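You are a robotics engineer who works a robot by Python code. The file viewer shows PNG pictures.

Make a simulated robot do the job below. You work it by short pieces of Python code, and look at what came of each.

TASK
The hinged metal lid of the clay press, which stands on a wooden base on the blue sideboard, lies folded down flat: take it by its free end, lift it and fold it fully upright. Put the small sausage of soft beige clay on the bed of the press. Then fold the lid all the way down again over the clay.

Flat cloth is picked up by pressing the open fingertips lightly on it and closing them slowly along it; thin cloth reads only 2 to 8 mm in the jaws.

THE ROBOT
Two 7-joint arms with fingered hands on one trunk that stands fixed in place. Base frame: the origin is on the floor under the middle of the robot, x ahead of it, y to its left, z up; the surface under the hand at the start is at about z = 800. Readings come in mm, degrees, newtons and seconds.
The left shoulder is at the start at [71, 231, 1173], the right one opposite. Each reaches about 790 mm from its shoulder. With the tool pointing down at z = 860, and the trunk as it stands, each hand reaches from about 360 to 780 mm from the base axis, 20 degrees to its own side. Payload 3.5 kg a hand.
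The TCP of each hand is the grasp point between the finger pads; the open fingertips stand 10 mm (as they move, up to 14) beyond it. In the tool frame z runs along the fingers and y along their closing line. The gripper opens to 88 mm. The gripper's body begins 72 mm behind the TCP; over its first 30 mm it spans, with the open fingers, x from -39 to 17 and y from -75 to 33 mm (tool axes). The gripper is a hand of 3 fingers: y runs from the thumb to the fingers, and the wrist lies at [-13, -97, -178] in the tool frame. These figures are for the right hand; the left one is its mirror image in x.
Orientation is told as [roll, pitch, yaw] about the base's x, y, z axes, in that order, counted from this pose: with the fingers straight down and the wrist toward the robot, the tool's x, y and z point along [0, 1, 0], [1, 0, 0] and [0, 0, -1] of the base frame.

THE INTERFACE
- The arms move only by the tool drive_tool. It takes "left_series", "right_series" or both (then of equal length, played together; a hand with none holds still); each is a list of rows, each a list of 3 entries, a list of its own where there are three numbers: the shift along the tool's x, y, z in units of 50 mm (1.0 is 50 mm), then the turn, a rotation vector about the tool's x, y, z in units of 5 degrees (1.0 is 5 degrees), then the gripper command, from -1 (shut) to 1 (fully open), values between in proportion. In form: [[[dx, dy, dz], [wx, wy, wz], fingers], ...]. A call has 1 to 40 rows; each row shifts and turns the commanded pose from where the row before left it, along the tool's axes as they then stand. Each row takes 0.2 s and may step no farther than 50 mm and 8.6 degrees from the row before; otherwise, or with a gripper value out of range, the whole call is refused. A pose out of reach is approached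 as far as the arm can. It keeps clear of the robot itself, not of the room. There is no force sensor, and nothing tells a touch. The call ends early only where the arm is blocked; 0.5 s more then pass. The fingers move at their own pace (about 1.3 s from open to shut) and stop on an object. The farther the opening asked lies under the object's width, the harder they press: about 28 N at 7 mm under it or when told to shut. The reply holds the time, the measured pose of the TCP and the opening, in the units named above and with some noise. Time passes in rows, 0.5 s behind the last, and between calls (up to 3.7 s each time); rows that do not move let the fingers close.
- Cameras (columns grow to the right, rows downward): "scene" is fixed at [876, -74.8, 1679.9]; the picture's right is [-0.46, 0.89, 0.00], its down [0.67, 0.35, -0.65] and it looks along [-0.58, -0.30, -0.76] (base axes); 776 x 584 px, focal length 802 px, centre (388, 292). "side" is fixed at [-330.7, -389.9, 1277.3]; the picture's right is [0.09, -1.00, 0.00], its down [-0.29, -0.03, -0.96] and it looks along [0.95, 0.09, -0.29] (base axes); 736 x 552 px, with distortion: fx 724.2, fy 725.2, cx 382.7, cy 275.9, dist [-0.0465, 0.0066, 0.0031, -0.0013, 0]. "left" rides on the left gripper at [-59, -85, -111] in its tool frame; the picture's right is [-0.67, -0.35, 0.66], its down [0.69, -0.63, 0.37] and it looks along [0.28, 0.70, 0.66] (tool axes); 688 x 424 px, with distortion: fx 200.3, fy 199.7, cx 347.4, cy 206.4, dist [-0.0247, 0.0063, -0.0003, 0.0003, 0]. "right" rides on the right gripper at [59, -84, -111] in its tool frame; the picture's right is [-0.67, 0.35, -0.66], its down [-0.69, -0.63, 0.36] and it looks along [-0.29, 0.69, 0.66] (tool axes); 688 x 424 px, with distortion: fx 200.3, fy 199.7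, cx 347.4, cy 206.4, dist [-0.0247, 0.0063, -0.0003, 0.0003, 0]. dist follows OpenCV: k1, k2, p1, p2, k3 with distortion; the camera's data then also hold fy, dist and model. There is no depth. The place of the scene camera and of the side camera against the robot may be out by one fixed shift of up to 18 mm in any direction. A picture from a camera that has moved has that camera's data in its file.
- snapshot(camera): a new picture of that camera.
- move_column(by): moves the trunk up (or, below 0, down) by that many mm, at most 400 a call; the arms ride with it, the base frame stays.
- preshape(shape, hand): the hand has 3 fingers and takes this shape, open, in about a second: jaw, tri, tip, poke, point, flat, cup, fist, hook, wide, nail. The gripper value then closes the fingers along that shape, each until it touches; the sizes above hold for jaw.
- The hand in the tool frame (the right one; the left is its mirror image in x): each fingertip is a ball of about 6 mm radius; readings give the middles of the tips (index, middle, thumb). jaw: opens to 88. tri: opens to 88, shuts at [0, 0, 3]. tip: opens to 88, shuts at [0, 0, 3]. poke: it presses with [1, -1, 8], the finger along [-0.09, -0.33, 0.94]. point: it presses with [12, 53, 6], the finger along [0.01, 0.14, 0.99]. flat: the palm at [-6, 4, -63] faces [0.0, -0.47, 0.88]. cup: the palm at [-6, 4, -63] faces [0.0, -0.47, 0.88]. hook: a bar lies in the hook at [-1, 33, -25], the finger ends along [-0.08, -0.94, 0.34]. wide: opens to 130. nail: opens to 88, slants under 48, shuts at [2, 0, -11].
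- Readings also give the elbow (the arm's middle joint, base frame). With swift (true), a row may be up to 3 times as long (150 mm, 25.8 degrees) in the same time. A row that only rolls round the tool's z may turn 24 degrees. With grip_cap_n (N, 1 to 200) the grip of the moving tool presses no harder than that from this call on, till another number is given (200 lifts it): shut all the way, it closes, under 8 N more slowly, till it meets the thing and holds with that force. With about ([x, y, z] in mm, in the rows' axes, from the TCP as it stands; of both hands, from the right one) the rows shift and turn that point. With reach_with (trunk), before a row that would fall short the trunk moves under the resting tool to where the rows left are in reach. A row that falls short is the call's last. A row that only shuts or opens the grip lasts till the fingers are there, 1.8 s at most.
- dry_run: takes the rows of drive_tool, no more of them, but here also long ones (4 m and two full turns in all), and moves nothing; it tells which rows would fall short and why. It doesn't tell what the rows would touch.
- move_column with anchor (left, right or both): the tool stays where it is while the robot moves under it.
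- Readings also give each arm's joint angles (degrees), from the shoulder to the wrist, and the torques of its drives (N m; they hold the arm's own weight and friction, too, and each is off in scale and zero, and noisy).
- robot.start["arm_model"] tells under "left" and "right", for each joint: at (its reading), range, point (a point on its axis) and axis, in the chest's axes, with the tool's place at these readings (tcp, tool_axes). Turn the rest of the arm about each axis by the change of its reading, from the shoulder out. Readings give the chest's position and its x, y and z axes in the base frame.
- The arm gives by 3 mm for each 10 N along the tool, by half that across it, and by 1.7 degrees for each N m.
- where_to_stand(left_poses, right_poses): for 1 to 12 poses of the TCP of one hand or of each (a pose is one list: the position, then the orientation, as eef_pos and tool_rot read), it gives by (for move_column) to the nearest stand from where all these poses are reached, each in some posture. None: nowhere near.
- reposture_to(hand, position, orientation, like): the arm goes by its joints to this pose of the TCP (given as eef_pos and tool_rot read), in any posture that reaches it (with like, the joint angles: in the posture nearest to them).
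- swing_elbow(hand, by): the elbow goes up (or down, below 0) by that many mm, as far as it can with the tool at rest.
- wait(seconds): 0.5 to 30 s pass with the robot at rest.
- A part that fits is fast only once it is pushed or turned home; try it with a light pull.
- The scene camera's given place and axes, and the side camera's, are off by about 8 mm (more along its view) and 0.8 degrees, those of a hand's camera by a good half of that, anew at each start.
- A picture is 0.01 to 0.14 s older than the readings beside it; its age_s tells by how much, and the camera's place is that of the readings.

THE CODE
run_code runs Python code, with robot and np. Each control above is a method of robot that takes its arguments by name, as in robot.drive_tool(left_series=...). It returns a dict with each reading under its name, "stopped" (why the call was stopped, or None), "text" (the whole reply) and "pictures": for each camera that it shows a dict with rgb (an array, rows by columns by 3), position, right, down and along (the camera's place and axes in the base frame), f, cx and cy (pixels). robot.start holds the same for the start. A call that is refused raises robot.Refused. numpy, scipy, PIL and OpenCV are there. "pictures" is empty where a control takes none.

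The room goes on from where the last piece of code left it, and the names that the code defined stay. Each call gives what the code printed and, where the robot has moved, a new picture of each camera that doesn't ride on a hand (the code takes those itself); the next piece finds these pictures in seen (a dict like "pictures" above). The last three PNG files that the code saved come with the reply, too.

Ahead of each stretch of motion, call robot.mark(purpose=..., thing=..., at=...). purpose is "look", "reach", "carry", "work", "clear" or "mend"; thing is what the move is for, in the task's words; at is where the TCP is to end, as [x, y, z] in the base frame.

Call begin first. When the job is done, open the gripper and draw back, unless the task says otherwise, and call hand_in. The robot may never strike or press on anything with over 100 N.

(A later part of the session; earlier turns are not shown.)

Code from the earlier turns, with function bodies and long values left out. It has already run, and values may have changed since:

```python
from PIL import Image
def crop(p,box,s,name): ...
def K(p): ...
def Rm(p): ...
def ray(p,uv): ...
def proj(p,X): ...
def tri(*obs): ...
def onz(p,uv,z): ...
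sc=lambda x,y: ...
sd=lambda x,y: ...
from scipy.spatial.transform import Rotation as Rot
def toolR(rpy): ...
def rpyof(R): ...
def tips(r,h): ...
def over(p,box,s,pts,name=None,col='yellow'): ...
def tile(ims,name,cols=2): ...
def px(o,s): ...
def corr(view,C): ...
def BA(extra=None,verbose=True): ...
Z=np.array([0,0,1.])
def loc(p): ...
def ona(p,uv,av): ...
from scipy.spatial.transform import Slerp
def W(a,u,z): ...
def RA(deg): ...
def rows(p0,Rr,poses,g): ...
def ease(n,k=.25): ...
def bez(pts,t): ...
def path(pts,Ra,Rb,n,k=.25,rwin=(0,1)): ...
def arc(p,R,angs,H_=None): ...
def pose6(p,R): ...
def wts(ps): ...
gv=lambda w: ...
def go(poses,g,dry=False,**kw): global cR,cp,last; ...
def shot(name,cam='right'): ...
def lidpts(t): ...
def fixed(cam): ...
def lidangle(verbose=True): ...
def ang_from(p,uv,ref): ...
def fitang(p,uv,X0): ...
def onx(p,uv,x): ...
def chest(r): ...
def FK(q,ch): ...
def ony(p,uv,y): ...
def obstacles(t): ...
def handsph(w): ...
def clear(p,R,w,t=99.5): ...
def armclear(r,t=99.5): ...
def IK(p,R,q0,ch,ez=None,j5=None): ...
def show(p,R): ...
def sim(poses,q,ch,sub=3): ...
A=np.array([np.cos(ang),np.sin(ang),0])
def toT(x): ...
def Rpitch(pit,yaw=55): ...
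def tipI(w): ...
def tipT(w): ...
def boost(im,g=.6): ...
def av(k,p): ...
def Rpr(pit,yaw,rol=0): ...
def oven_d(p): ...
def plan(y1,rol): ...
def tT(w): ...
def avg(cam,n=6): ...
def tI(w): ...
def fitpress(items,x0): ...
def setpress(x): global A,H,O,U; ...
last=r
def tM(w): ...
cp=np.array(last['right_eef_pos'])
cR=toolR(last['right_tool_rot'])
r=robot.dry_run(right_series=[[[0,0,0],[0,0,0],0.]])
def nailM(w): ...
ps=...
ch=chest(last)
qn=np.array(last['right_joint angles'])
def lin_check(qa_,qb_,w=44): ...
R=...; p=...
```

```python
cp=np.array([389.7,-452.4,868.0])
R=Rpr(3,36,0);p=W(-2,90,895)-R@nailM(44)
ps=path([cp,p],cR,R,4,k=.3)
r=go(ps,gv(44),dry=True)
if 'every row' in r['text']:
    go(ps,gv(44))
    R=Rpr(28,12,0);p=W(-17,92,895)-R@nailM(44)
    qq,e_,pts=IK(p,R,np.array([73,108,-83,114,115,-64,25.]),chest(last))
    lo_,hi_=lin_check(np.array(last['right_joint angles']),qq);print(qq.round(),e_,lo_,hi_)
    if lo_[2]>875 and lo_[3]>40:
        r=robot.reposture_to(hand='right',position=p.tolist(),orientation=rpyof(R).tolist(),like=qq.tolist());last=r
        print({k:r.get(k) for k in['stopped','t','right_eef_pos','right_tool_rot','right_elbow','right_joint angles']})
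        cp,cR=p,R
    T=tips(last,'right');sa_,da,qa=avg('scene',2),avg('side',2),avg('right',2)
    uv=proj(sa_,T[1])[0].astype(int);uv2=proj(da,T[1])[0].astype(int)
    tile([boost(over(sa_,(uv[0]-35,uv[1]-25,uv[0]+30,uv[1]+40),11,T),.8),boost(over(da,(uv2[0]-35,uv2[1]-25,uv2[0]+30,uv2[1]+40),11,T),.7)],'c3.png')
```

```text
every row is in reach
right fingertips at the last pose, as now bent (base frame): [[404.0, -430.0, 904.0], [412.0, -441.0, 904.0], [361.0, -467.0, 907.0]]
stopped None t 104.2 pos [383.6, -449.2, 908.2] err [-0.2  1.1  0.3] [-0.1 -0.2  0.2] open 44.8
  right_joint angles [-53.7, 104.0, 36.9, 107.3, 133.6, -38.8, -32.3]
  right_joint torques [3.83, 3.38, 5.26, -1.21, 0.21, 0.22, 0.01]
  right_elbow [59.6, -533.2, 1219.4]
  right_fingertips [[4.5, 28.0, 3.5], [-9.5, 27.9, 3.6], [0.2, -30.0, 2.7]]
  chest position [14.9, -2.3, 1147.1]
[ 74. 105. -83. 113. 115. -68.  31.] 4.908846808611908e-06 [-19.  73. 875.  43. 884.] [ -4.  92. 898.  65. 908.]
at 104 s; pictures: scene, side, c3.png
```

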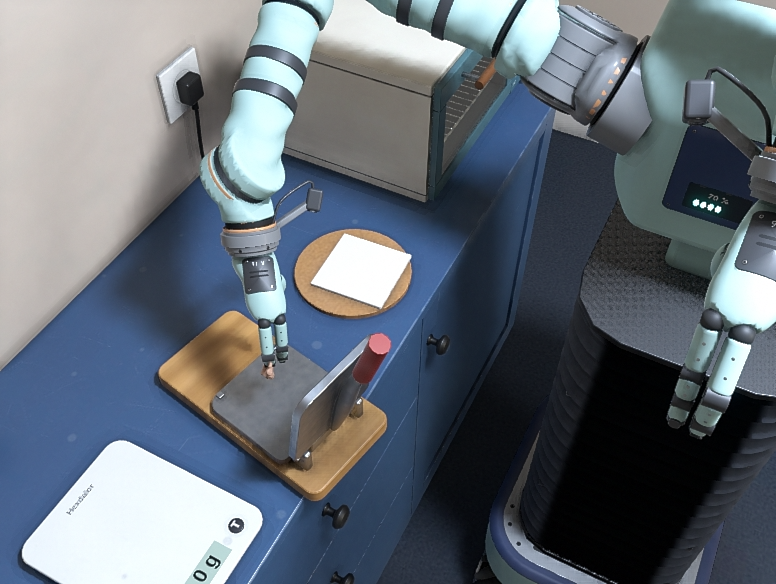

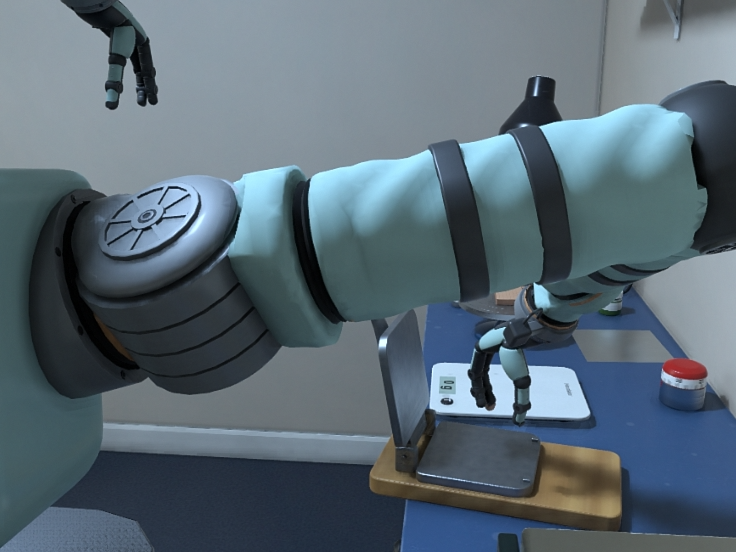

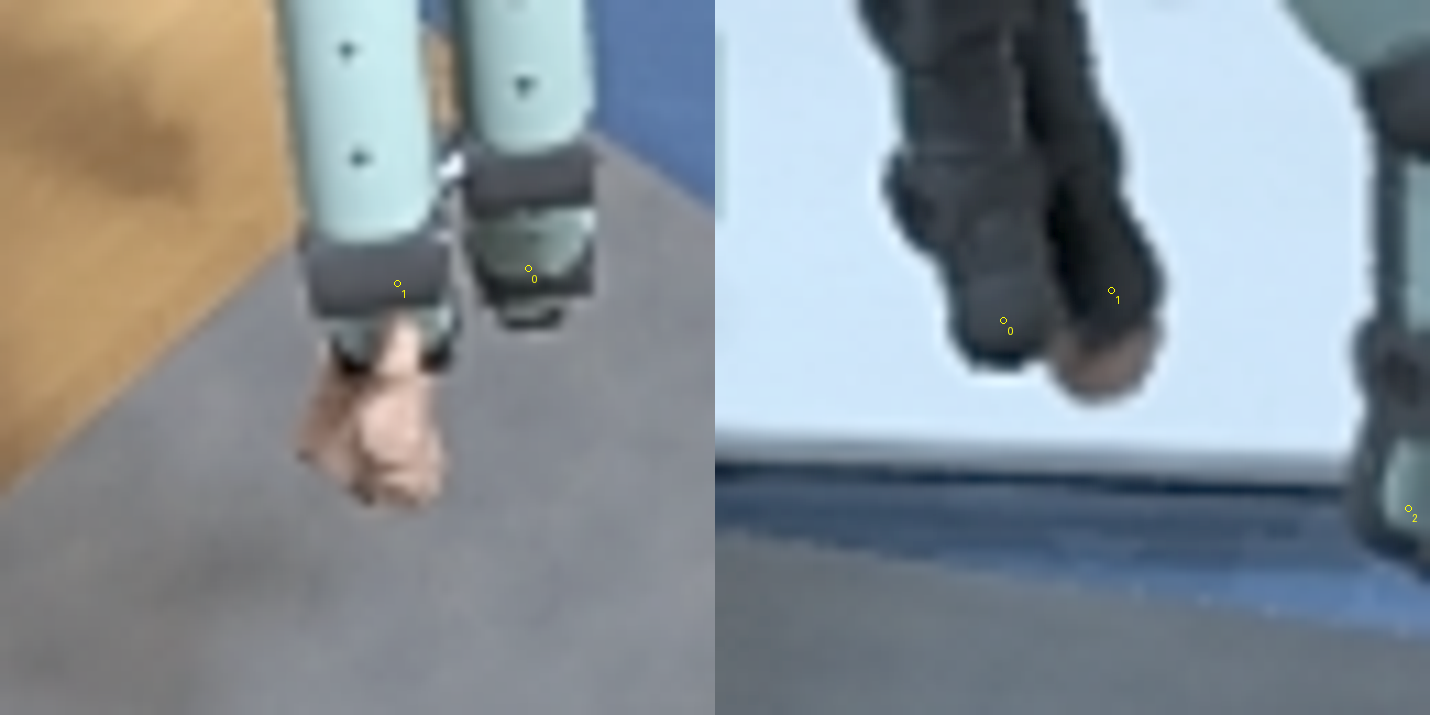

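```python
qq,e_,pts=IK(p,R,np.array([55,107,-62,114,116,-66,25.]),chest(last))
lo_,hi_=lin_check(np.array(last['right_joint angles']),qq);print(qq.round(),e_,lo_,hi_)
def closeups(name,pt,extra=[]):
    global sa_,da,qa
    sa_,da,qa=avg('scene',2),avg('side',2),avg('right',2);T=list(tips(last,'right'))+list(extra);ims=[];bx={}
    for k,v,g in(('scene',sa_,.8),('side',da,.7),('right',qa,.7)):
        uv=proj(v,pt)[0].astype(int);bx[k]=(int(uv[0]-35),int(uv[1]-35),int(uv[0]+35),int(uv[1]+35));ims.append(boost(over(v,bx[k],10,T),g))
    tile(ims,name);return {k:px(b[:2],10) for k,b in bx.items()}
if lo_[2]>868 and lo_[3]>35:
    r=robot.reposture_to(hand='right',position=p.tolist(),orientation=rpyof(R).tolist(),like=qq.tolist());last=r
    print({k:r.get(k) for k in['stopped','t','right_eef_pos','right_tool_rot','right_elbow','right_joint angles']})
    cp,cR=p,R
    PX=closeups('c1.png',tips(last,'right')[1]-Z*10)
```

```text
[ 55. 105. -63. 113. 116. -71.  32.] 5.9489077102553645e-06 [-22.  75. 879.  45. 888.] [ -4.  92. 898.  65. 908.]
{'stopped': None, 't': 107.2, 'right_eef_pos': [374.4, -436.0, 918.0], 'right_tool_rot': [0.2, 27.9, 12.1], 'right_elbow': [114.9, -529.5, 1223.7], 'right_joint angles': [52.6, 105.8, -60.2, 113.8, 116.2, -70.5, 31.8]}
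at 107 s; pictures: scene, side, c1.png
```

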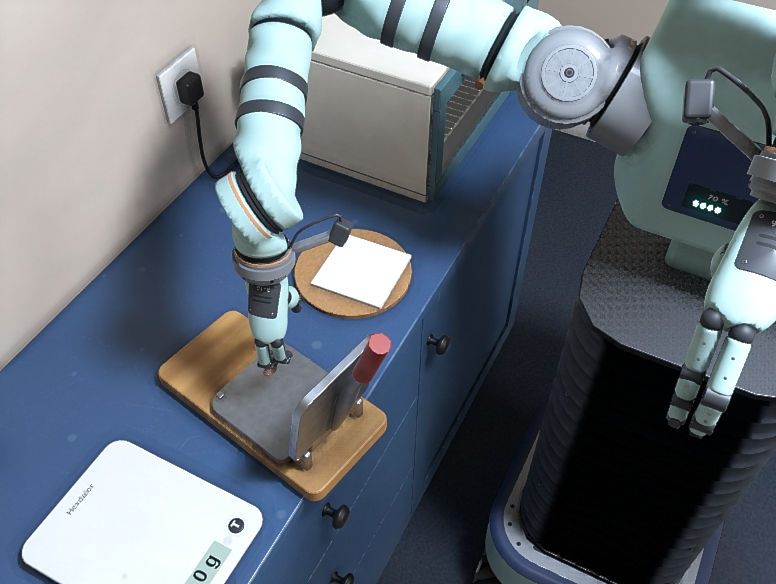

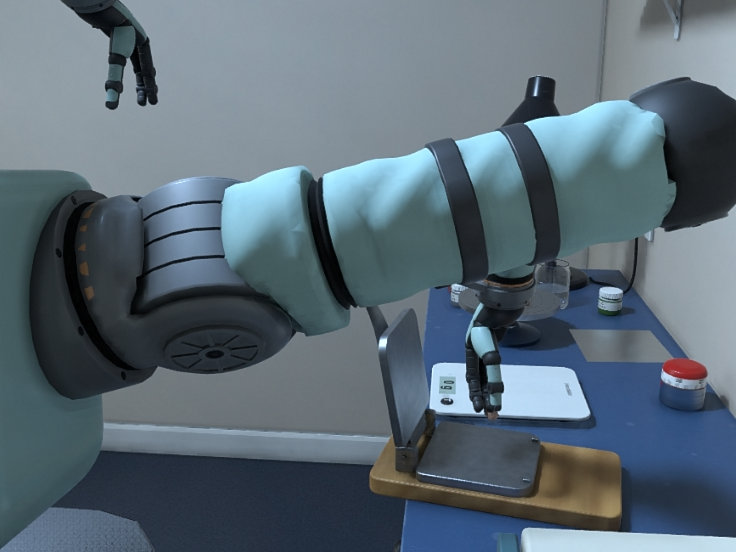

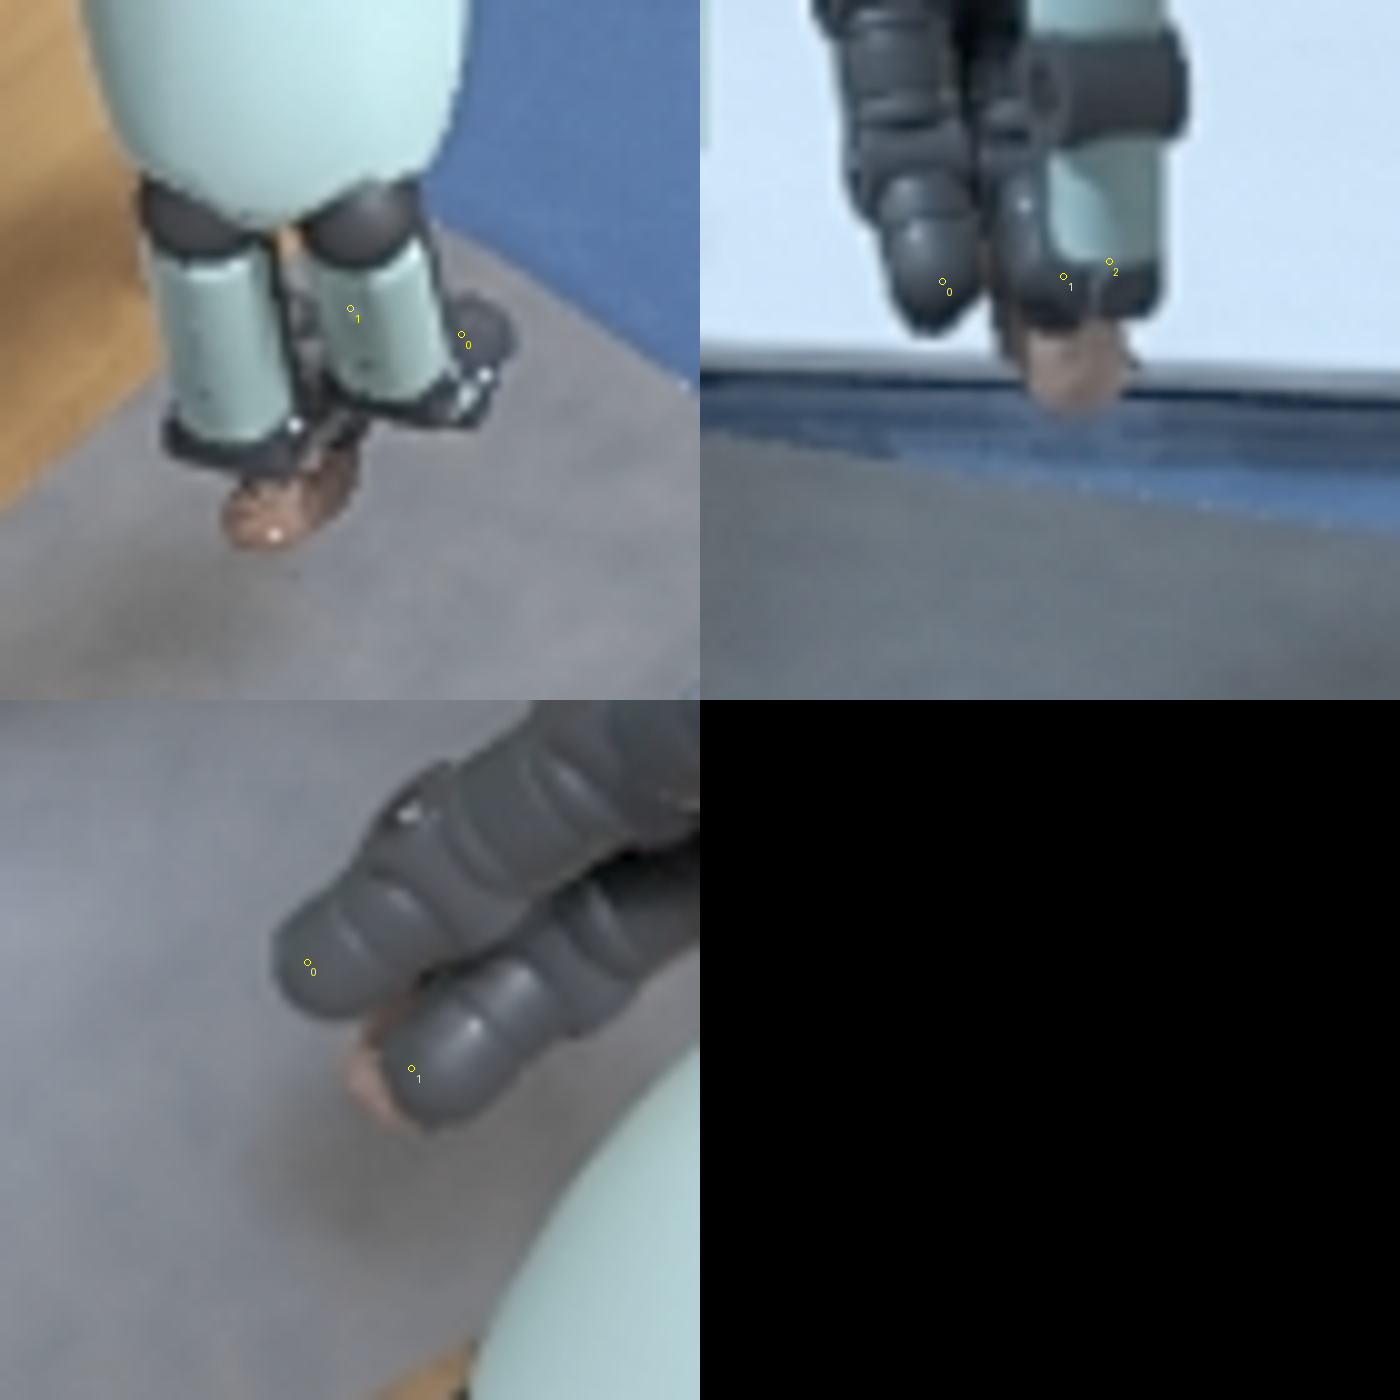

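```python
def intool(cam,pos,R):
    d=dict(cam);d['position']=R.T@(np.array(cam['position'])-pos)
    for k in('right','down','along'):d[k]=R.T@np.array(cam[k])
    return d
pA,RA_=np.array([389.8,-452.4,867.5]),toolR([-1.1,.3,41.2])
pB,RB_=np.array(last['right_eef_pos']),toolR(last['right_tool_rot'])
sA=intool(sa_,pA,RA_);sB=intool(sa_,pB,RB_);dA=intool(da,pA,RA_);dB=intool(da,pB,RB_)
a=px((240,360),11);c=px((455,405),10)
for n,oA,oB in[('thin',(372,275),(275,530)),('m2',(350,370),(262,512)),('apex',(355,440),(300,505))]:
    print(n,tri((sA,a(*oA)),(sB,PX['scene'](*oB))))
print('thick',tri((sA,a(300,370)),(dA,c(328,1005-715)),(dB,PX['side'](1075-700,365)),(sB,PX['scene'](325,470))))
print(sB['along'].round(2),sA['along'].round(2),last['right_fingertips'])
```

```text
thin (array([ -5.1,  56.4, -25.6]), [2.6, 2.6])
m2 (array([-10.5,  54.4,  -7.8]), [0.5, 0.5])
apex (array([-11.3,  51.4,  10. ]), [0.2, 0.2])
thick (array([-14.1,  40.9,  15.1]), [3.3, 4.1, 1.8, 6.2])
[-0.17 -0.2   0.97] [ 0.18 -0.63  0.76] [[4.5, 28.0, 3.5], [-9.5, 27.9, 3.6], [0.2, -30.0, 2.7]]
at 107 s; pictures: none, as the robot has not moved
```

```python
YA=float(np.degrees(np.arctan2(A[1],A[0])))
Rv=Rpr(66,YA,0);Nv=W(-108,105,853)
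N0=cp+cR@nailM(44);sl=Slerp([0,1],Rot.from_matrix([cR,Rv]));ps=[];gs=[]
for s in ease(11,.25):
    w=44-32*s;Rs=sl(s).as_matrix();ps.append((bez([N0,W(-105,105,895),Nv],s)-Rs@nailM(w),Rs));gs.append(gv(w))
# the later swing, for the reach test
later=[(W(-65+38*np.sin(t),105,828+38*np.cos(t))-Rv@nailM(12),Rv) for t in np.radians(np.arange(-60,51,15))]
o=sim(ps+later,last['right_joint angles'],chest(last));print(o[10][0].round(),o[-1][0].round(),o[-1][1].round(),[clear(*p_,20)[0] for p_ in ps+later])
print([armclear({**last,'right_joint angles':x[0]})[0] for x in o[10::3]])
print([loc(p+R_@nailM(12)).round().tolist() for p,R_ in ps[4:]])
r=go(ps+later,gv(12),dry=True)
if 'every row' in r['text']:
    robot.mark(purpose='mend',thing='small sausage of soft beige clay',at=ps[-1][0].round().tolist())
    go(ps,gs);print([loc(t) for t in tips(last,'right')])
    PX=closeups('c2.png',Nv+A*15-Z*12,[W(-65,105,832),W(-65,105,820)])
```

```text
[  56.   89.  -71.   94.  141. -108.   61.] [  63.   77.  -72.   74.  145. -119.   60.] [ 229. -494. 1131.] [65, 66, 68, 68, 62, 55, 47, 40, 34, 32, 32, 32, 32, 33, 34, 35, 34, 34, 32]
[[245, 87], [234, 90], [218, 91]]
[[-84.0, 103.0, 893.0], [-93.0, 104.0, 887.0], [-100.0, 104.0, 880.0], [-105.0, 105.0, 871.0], [-108.0, 105.0, 861.0], [-108.0, 105.0, 855.0], [-108.0, 105.0, 853.0]]
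every row is in reach
right fingertips at the last pose, as now bent (base frame): [[390.0, -438.0, 844.0], [387.0, -452.0, 844.0], [366.0, -438.0, 896.0]]
stopped None t 109.9 pos [311.0, -427.2, 870.7] err [-0.8  0.1  2.1] [0.1 0.1 0.1] open 11.0
  right_joint angles [57.4, 89.1, -73.8, 95.1, 140.9, -106.4, 60.7]
  right_joint torques [7.52, 9.22, 5.24, -0.4, 0.11, 0.01, -0.06]
  right_elbow [176.3, -518.1, 1166.6]
  right_fingertips [[4.6, 10.2, 2.9], [-8.5, 12.2, 3.3], [0.0, -6.9, 1.0]]
  chest position [14.1, -2.1, 1150.3]
[array([-101.7,   91.3,  860.2]), array([-101.3,  104.4,  858.2]), array([-106.9,   95.9,  876.6])]
at 110 s; pictures: scene, side, c2.png
```

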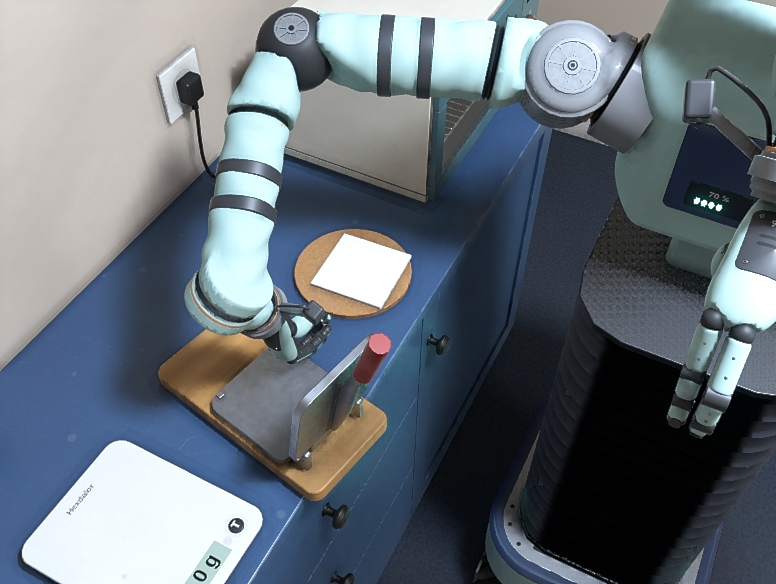

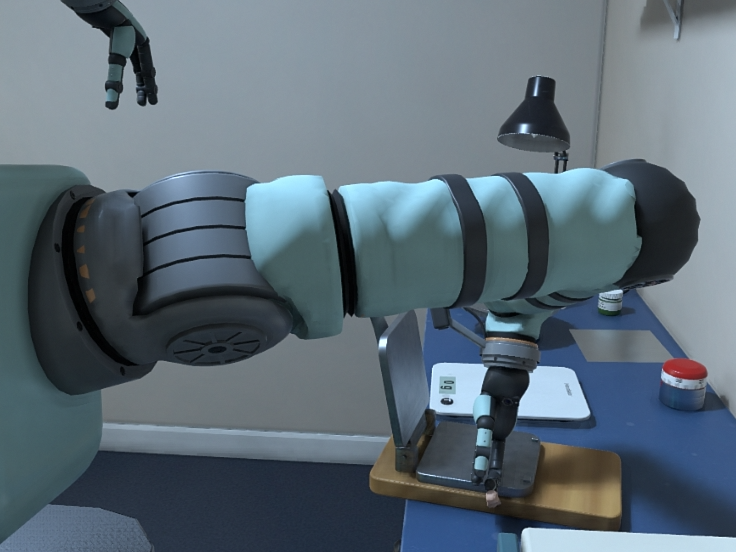

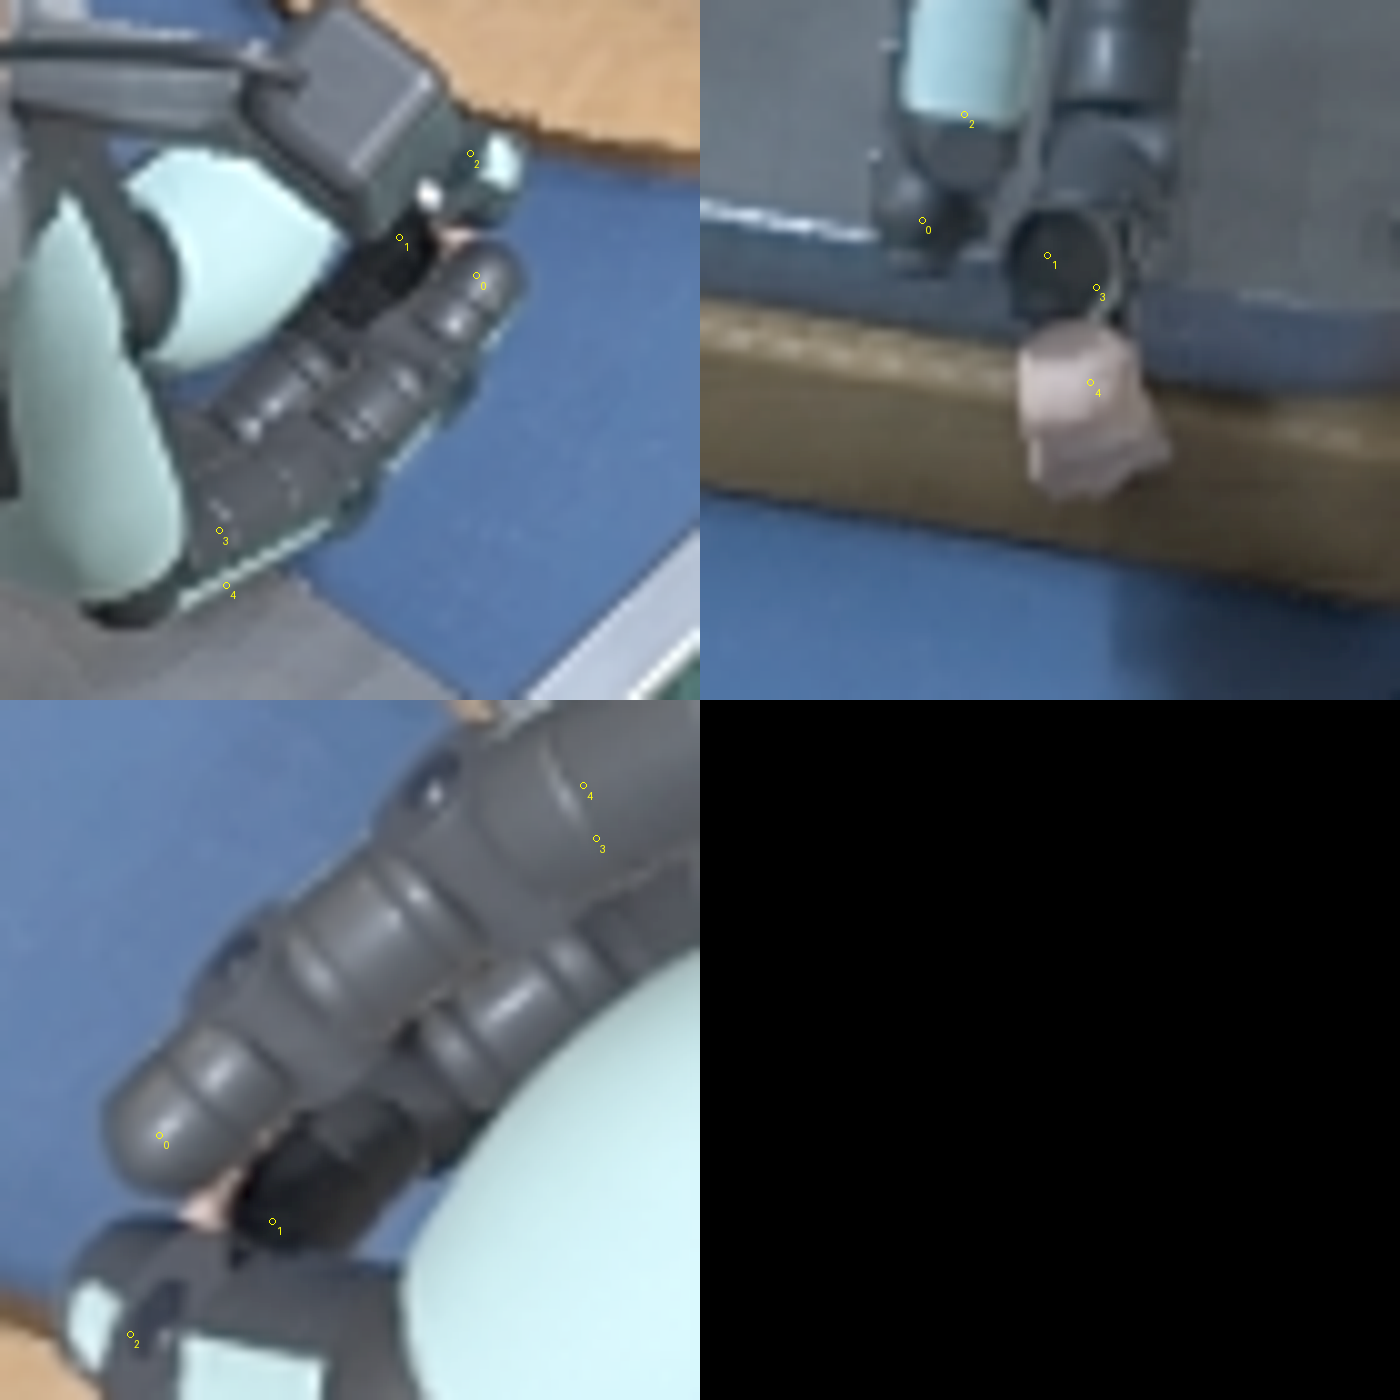

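```python
import inspect
print(cp, rpyof(cR))
print({k:v for k,v in last.items() if k not in ('pictures','text')})
```

```text
[ 311.84232335 -427.28366245  868.64001689] [-1.98784668e-14  6.60000000e+01 -1.15297454e+01]
{'stopped': None, 't': 109.9, 'left_eef_pos': [467.3, -21.1, 1234.0], 'left_tool_rot': [0.2, 0.3, -0.1], 'left_opening': 87.6, 'left_shape': 'jaw', 'left_fingertips': [[-5.4, 48.9, 2.1], [9.2, 50.4, 3.1], [0.2, -49.6, 1.3]], 'left_joint angles': [143.0, 43.0, -91.9, 92.1, 130.2, -95.9, 107.0], 'left_joint torques': [11.56, 3.32, 5.22, -3.22, -0.29, -0.14, -0.04], 'left_elbow': [273.7, 263.2, 1398.0], 'right_eef_pos': [311.0, -427.2, 870.7], 'right_tool_rot': [0.3, 66.1, -11.2], 'right_opening': 11.0, 'right_shape': 'jaw', 'right_fingertips': [[4.6, 10.2, 2.9], [-8.5, 12.2, 3.3], [0.0, -6.9, 1.0]], 'right_joint angles': [57.4, 89.1, -73.8, 95.1, 140.9, -106.4, 60.7], 'right_joint torques': [7.52, 9.22, 5.24, -0.4, 0.11, 0.01, -0.06], 'right_elbow': [176.3, -518.1, 1166.6], "right joints allow a turn about the tool's z of": [90.0, -40.0], 'trunk travel left (down, up)': [-225.0, 230.0], 'chest position': [14.1, -2.1, 1150.3], 'chest axes': [[0.9901, 0.0002, -0.1407], [0.0, 1.0, 0.0016], [0.1407, -0.0016, 0.99]]}
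at 110 s; pictures: none, as the robot has not moved
```

```python
m=closeups('a.png',W(-95,104,845))
Image.fromarray(sa_['rgb']).resize((1552,1168),Image.BICUBIC).save('b.png')
Image.fromarray(da['rgb']).resize((1472,1104),Image.BICUBIC).save('c.png')
```

```text
at 110 s; pictures: a.png, b.png, c.png
```

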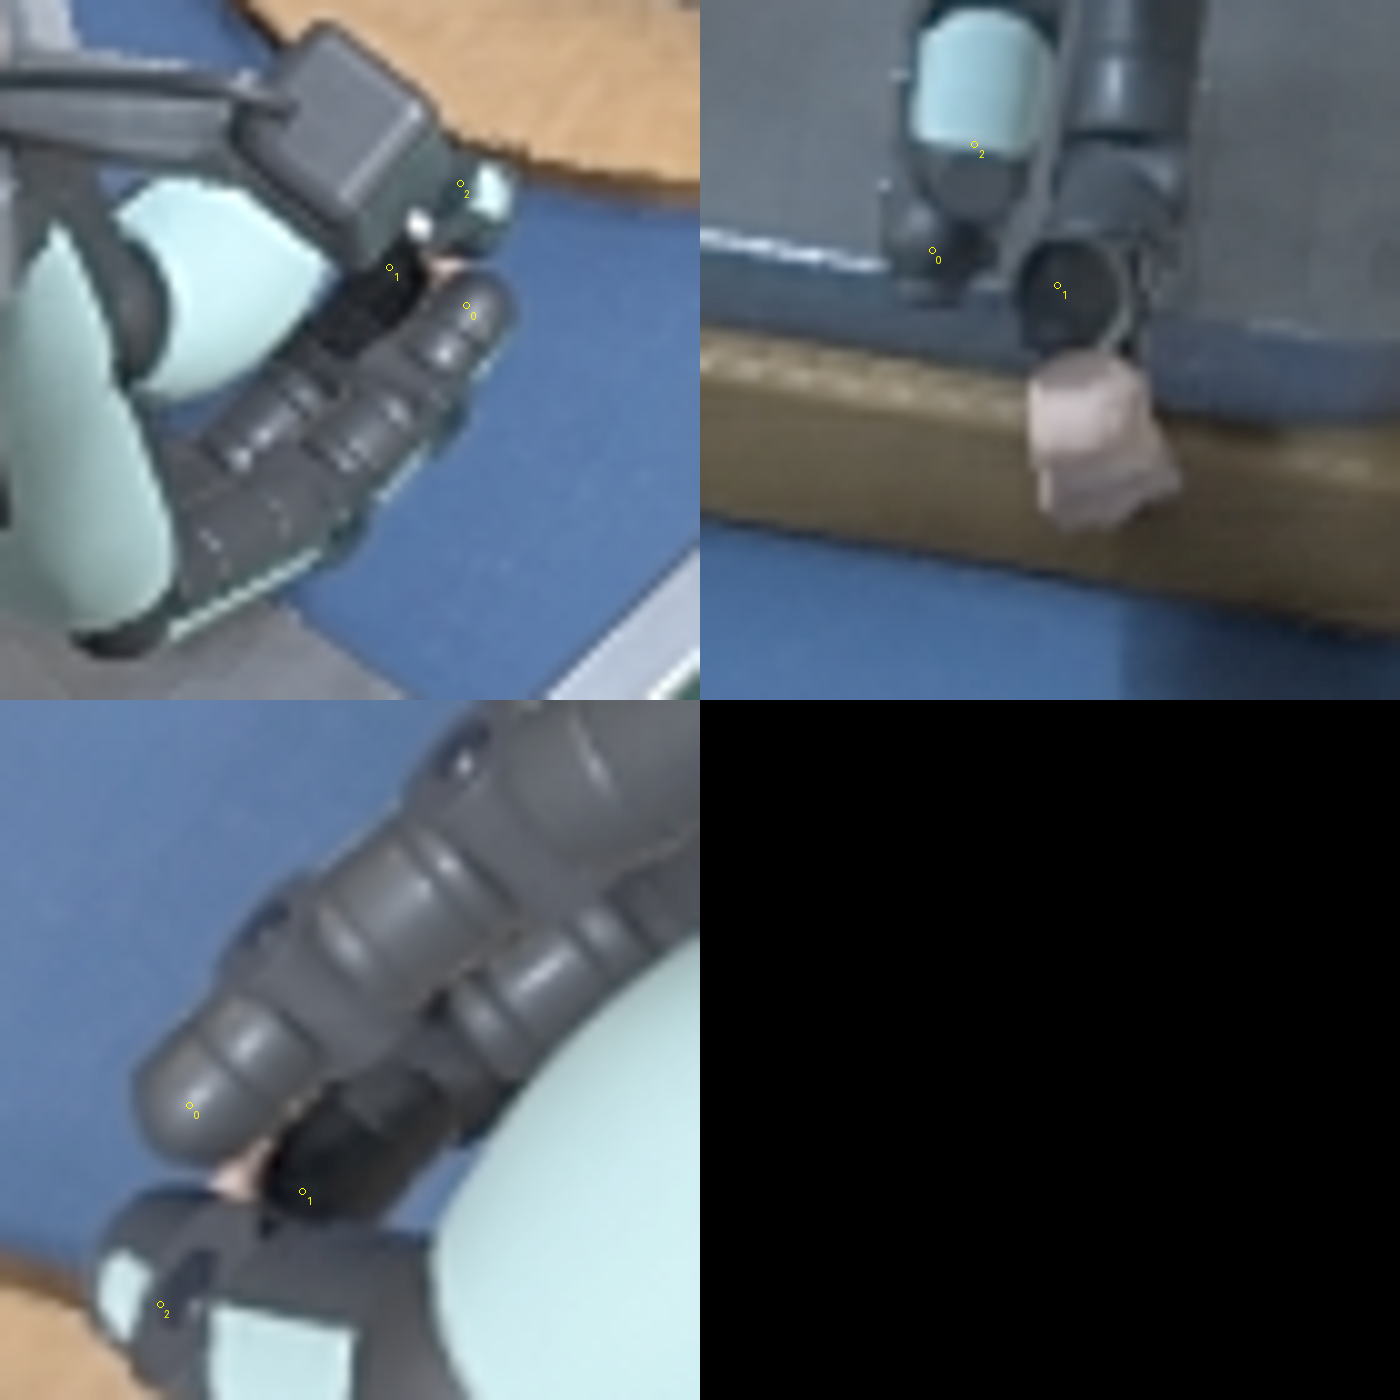

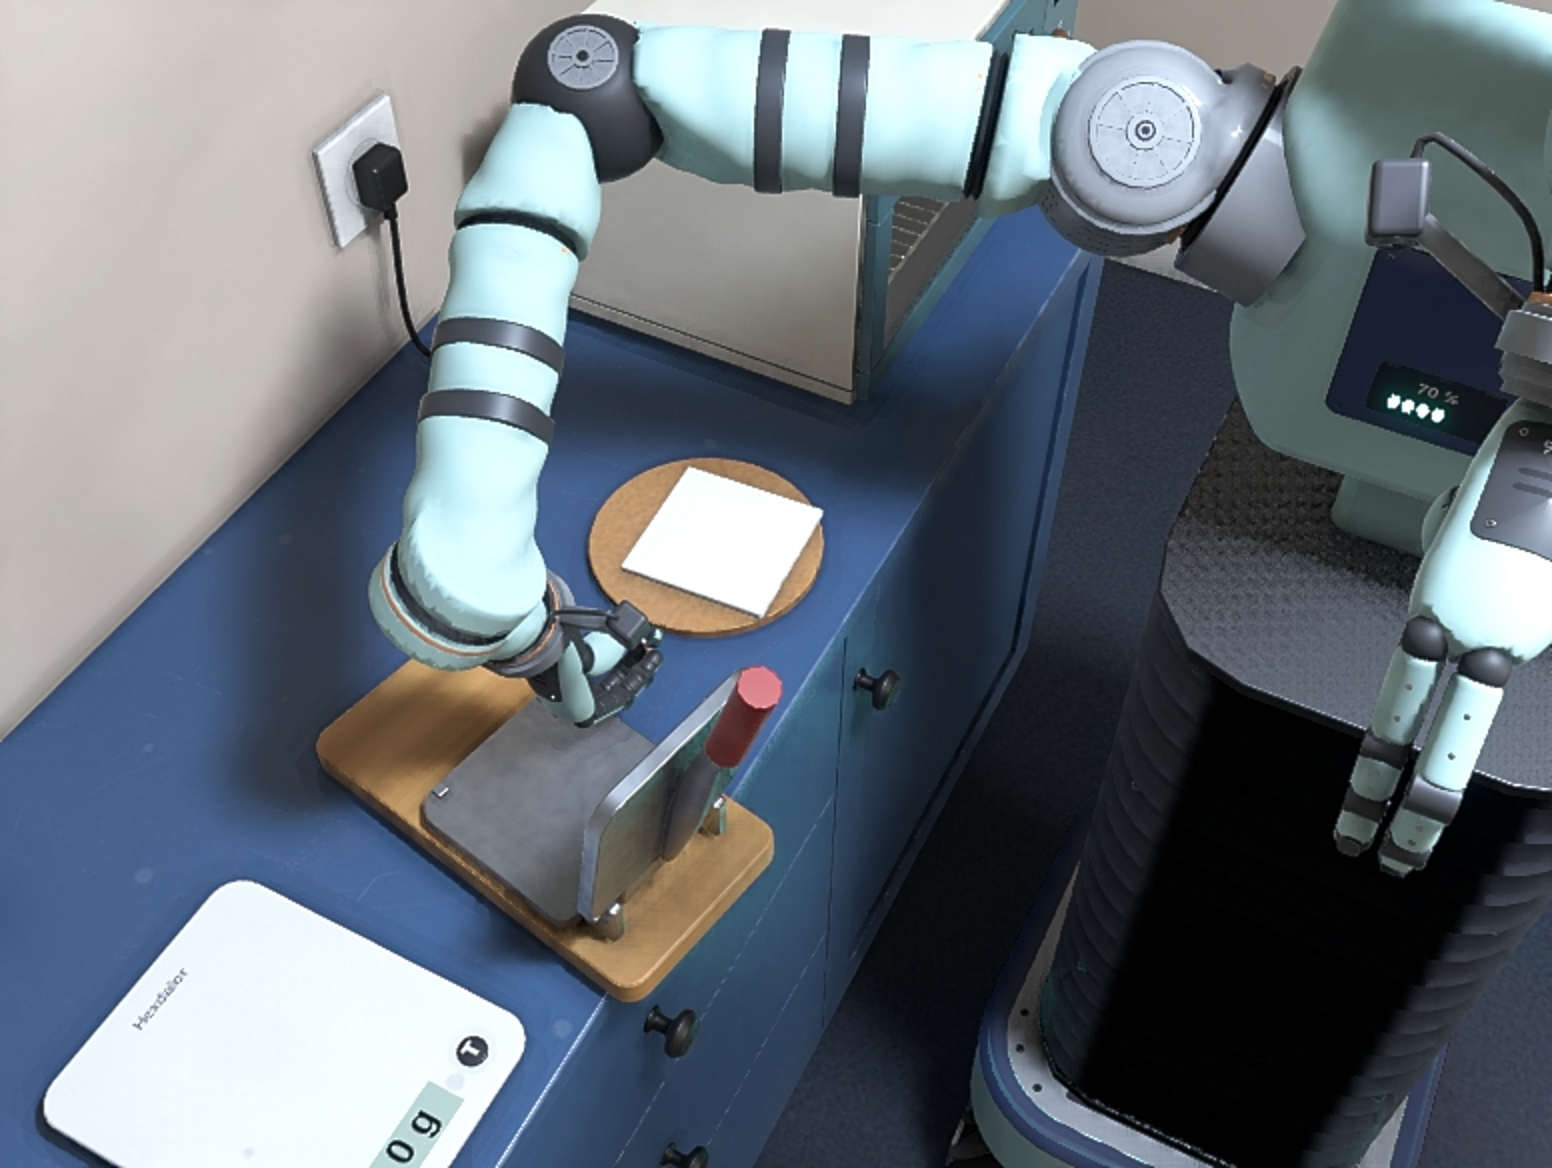

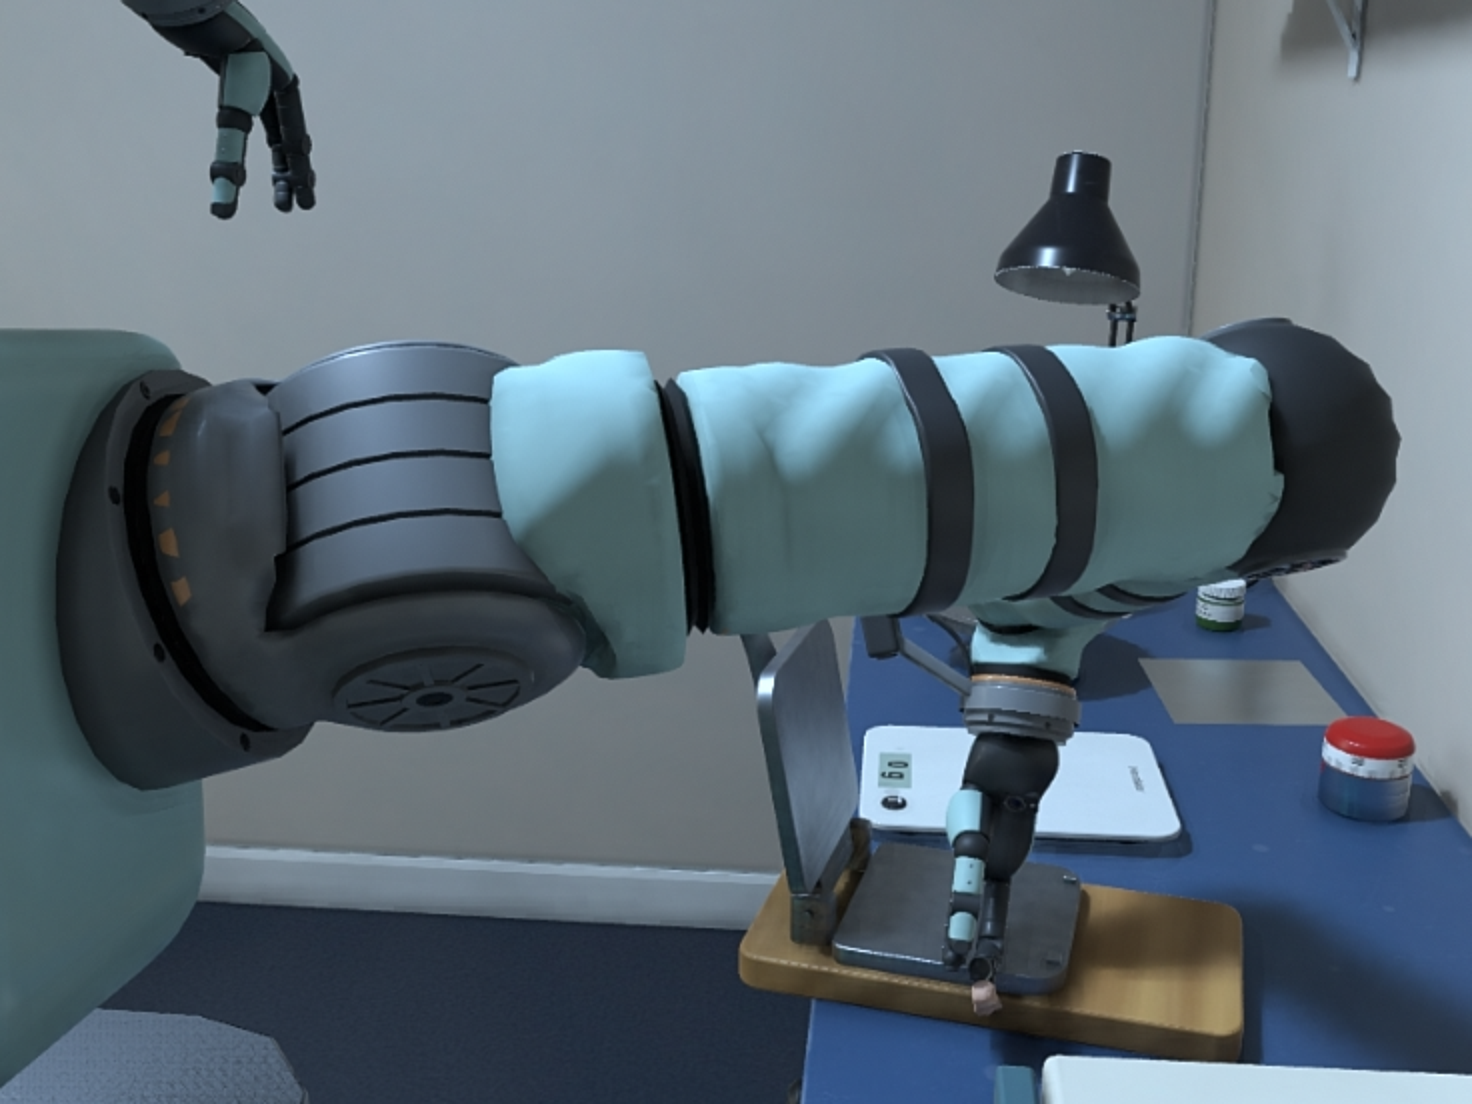

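```python
p0=cp.copy(); 
poses=[(p0+A*a+Z*z,Rv) for a,z in [(0,-4),(1,-7.5),(4,-8.5),(7,-8.5),(10,-8.5),(13,-8)]]
robot.mark(purpose='mend',thing='sausage of clay stuck on the fingernail',at=[float(x) for x in poses[-1][0].round(1)])
r=go(poses,gv(12))
print([loc(t).round(1) for t in tips(last,'right')])
m=closeups('a.png',W(-85,104,840))
```

```text
stopped None t 111.6 pos [323.8, -430.6, 862.0] err [-0.8 -0.7  1.4] [-0.1 -0.5 -0.1] open 11.1
  right_joint angles [57.8, 86.6, -73.8, 91.4, 140.4, -106.9, 60.0]
  right_joint torques [6.89, 7.71, 4.22, -0.43, -0.28, 0.34, 0.0]
  right_elbow [188.7, -517.5, 1154.9]
  right_fingertips [[4.4, 11.1, 2.7], [-8.5, 12.2, 3.3], [0.8, -11.8, 1.8]]
  chest position [13.5, -1.5, 1149.5]
[array([-87.8,  92.3, 850.8]), array([-87.9, 105.2, 849.5]), array([-96.5,  95.9, 872. ])]
at 112 s; pictures: scene, side, a.png
```

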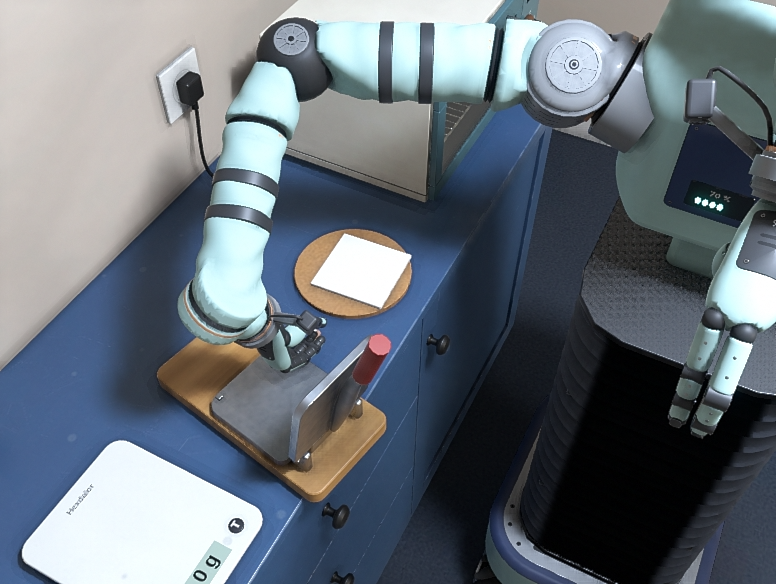

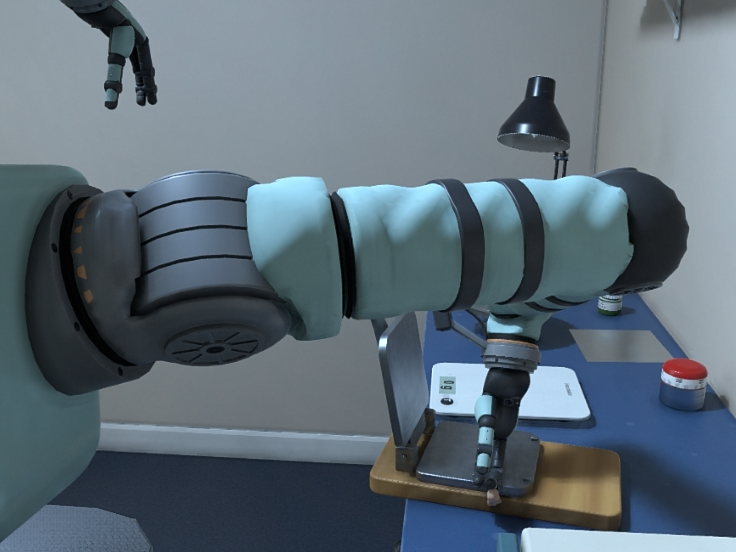

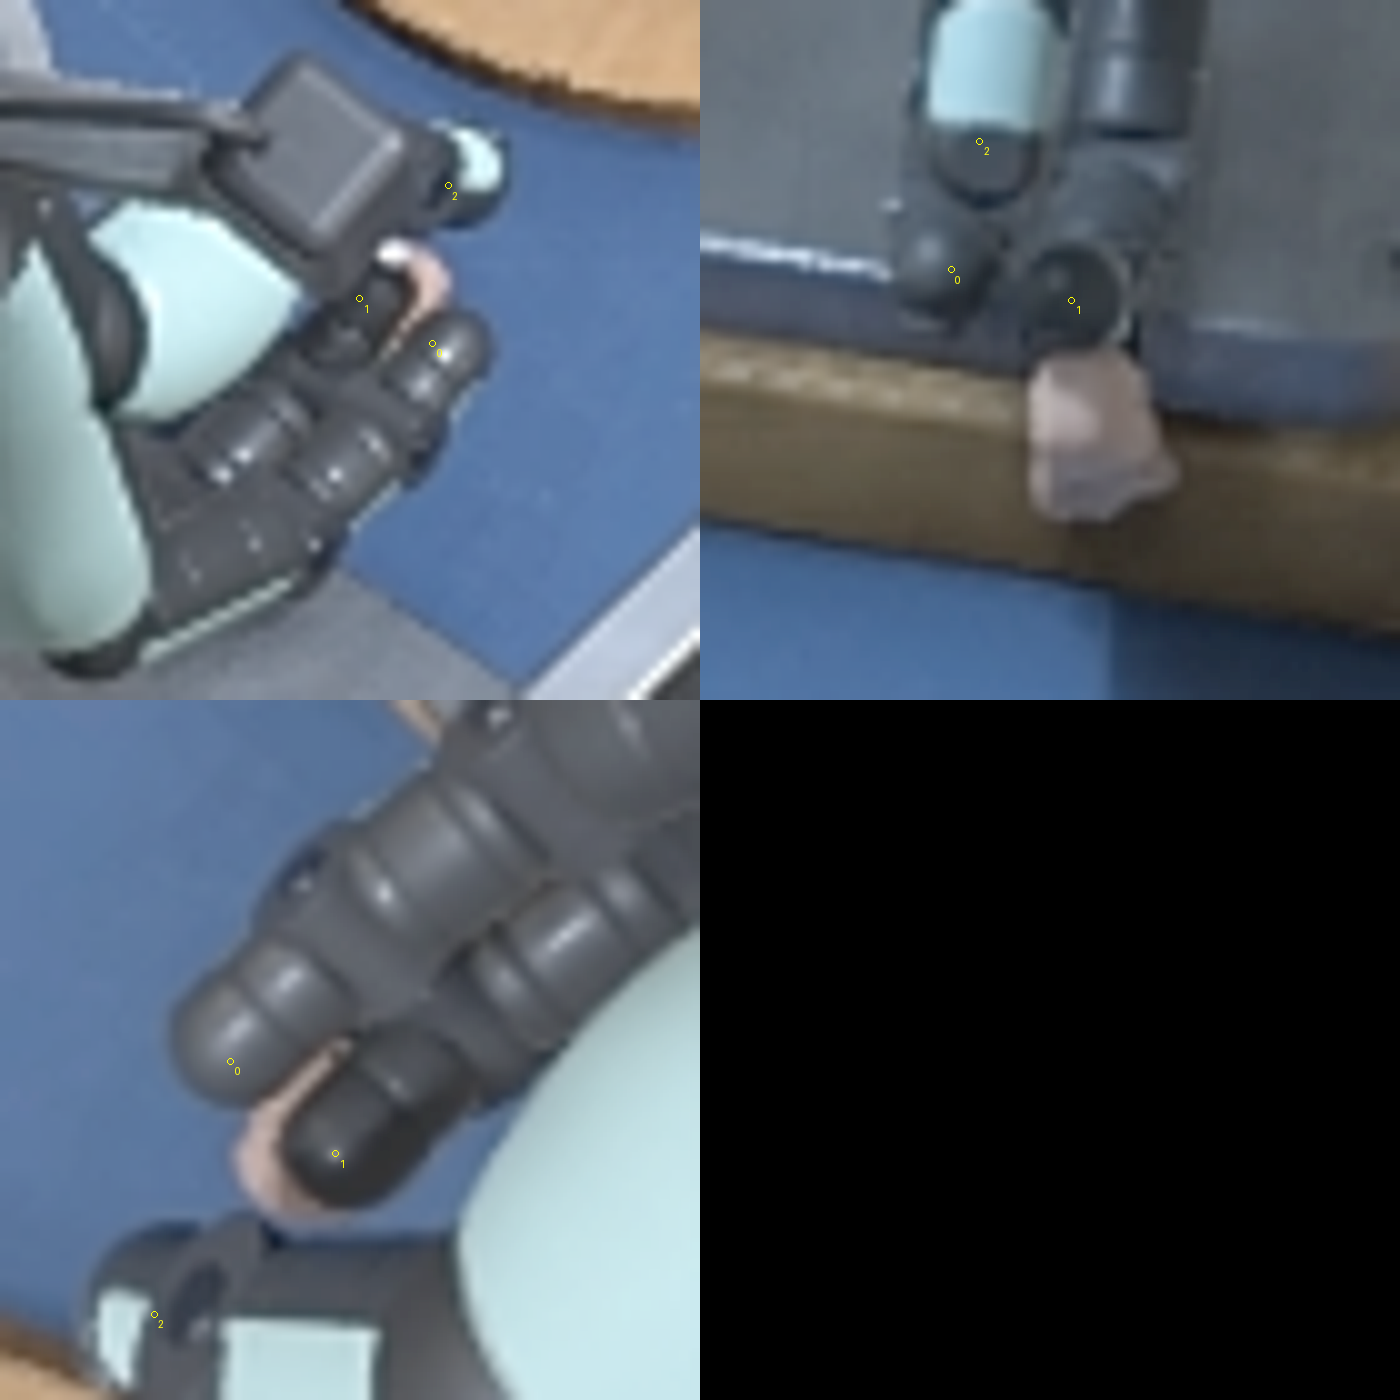

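```python
p1=cp.copy()
def vault(t,r=33): return p1+A*(r*np.sin(np.radians(t))-33*np.sin(np.radians(-56)))+Z*(r*np.cos(np.radians(t))-33*np.cos(np.radians(-56)))
poses=[(vault(t),Rv) for t in (-51,-44,-36,-28,-22)]
r=go(poses,gv(12))
print([loc(t).round(1) for t in tips(last,'right')])
m=closeups('a.png',W(-80,104,845))
```

```text
stopped None t 113.0 pos [338.2, -433.0, 872.0] err [-1.1 -0.1 -0.8] [ 0.2 -0.   0.1] open 12.4
  right_joint angles [60.2, 85.2, -74.0, 88.1, 142.9, -110.7, 60.6]
  right_joint torques [8.56, 9.37, 5.29, 0.02, 0.07, -0.04, -0.01]
  right_elbow [195.2, -512.8, 1151.3]
  right_fingertips [[4.4, 11.1, 2.7], [-9.8, 12.4, 3.1], [0.4, -12.0, 2.6]]
  chest position [14.9, -1.0, 1149.8]
[array([-73.4,  91.7, 860.8]), array([-73.2, 105.9, 859.4]), array([-82.7,  95.8, 881.9])]
at 113 s; pictures: scene, side, a.png
```

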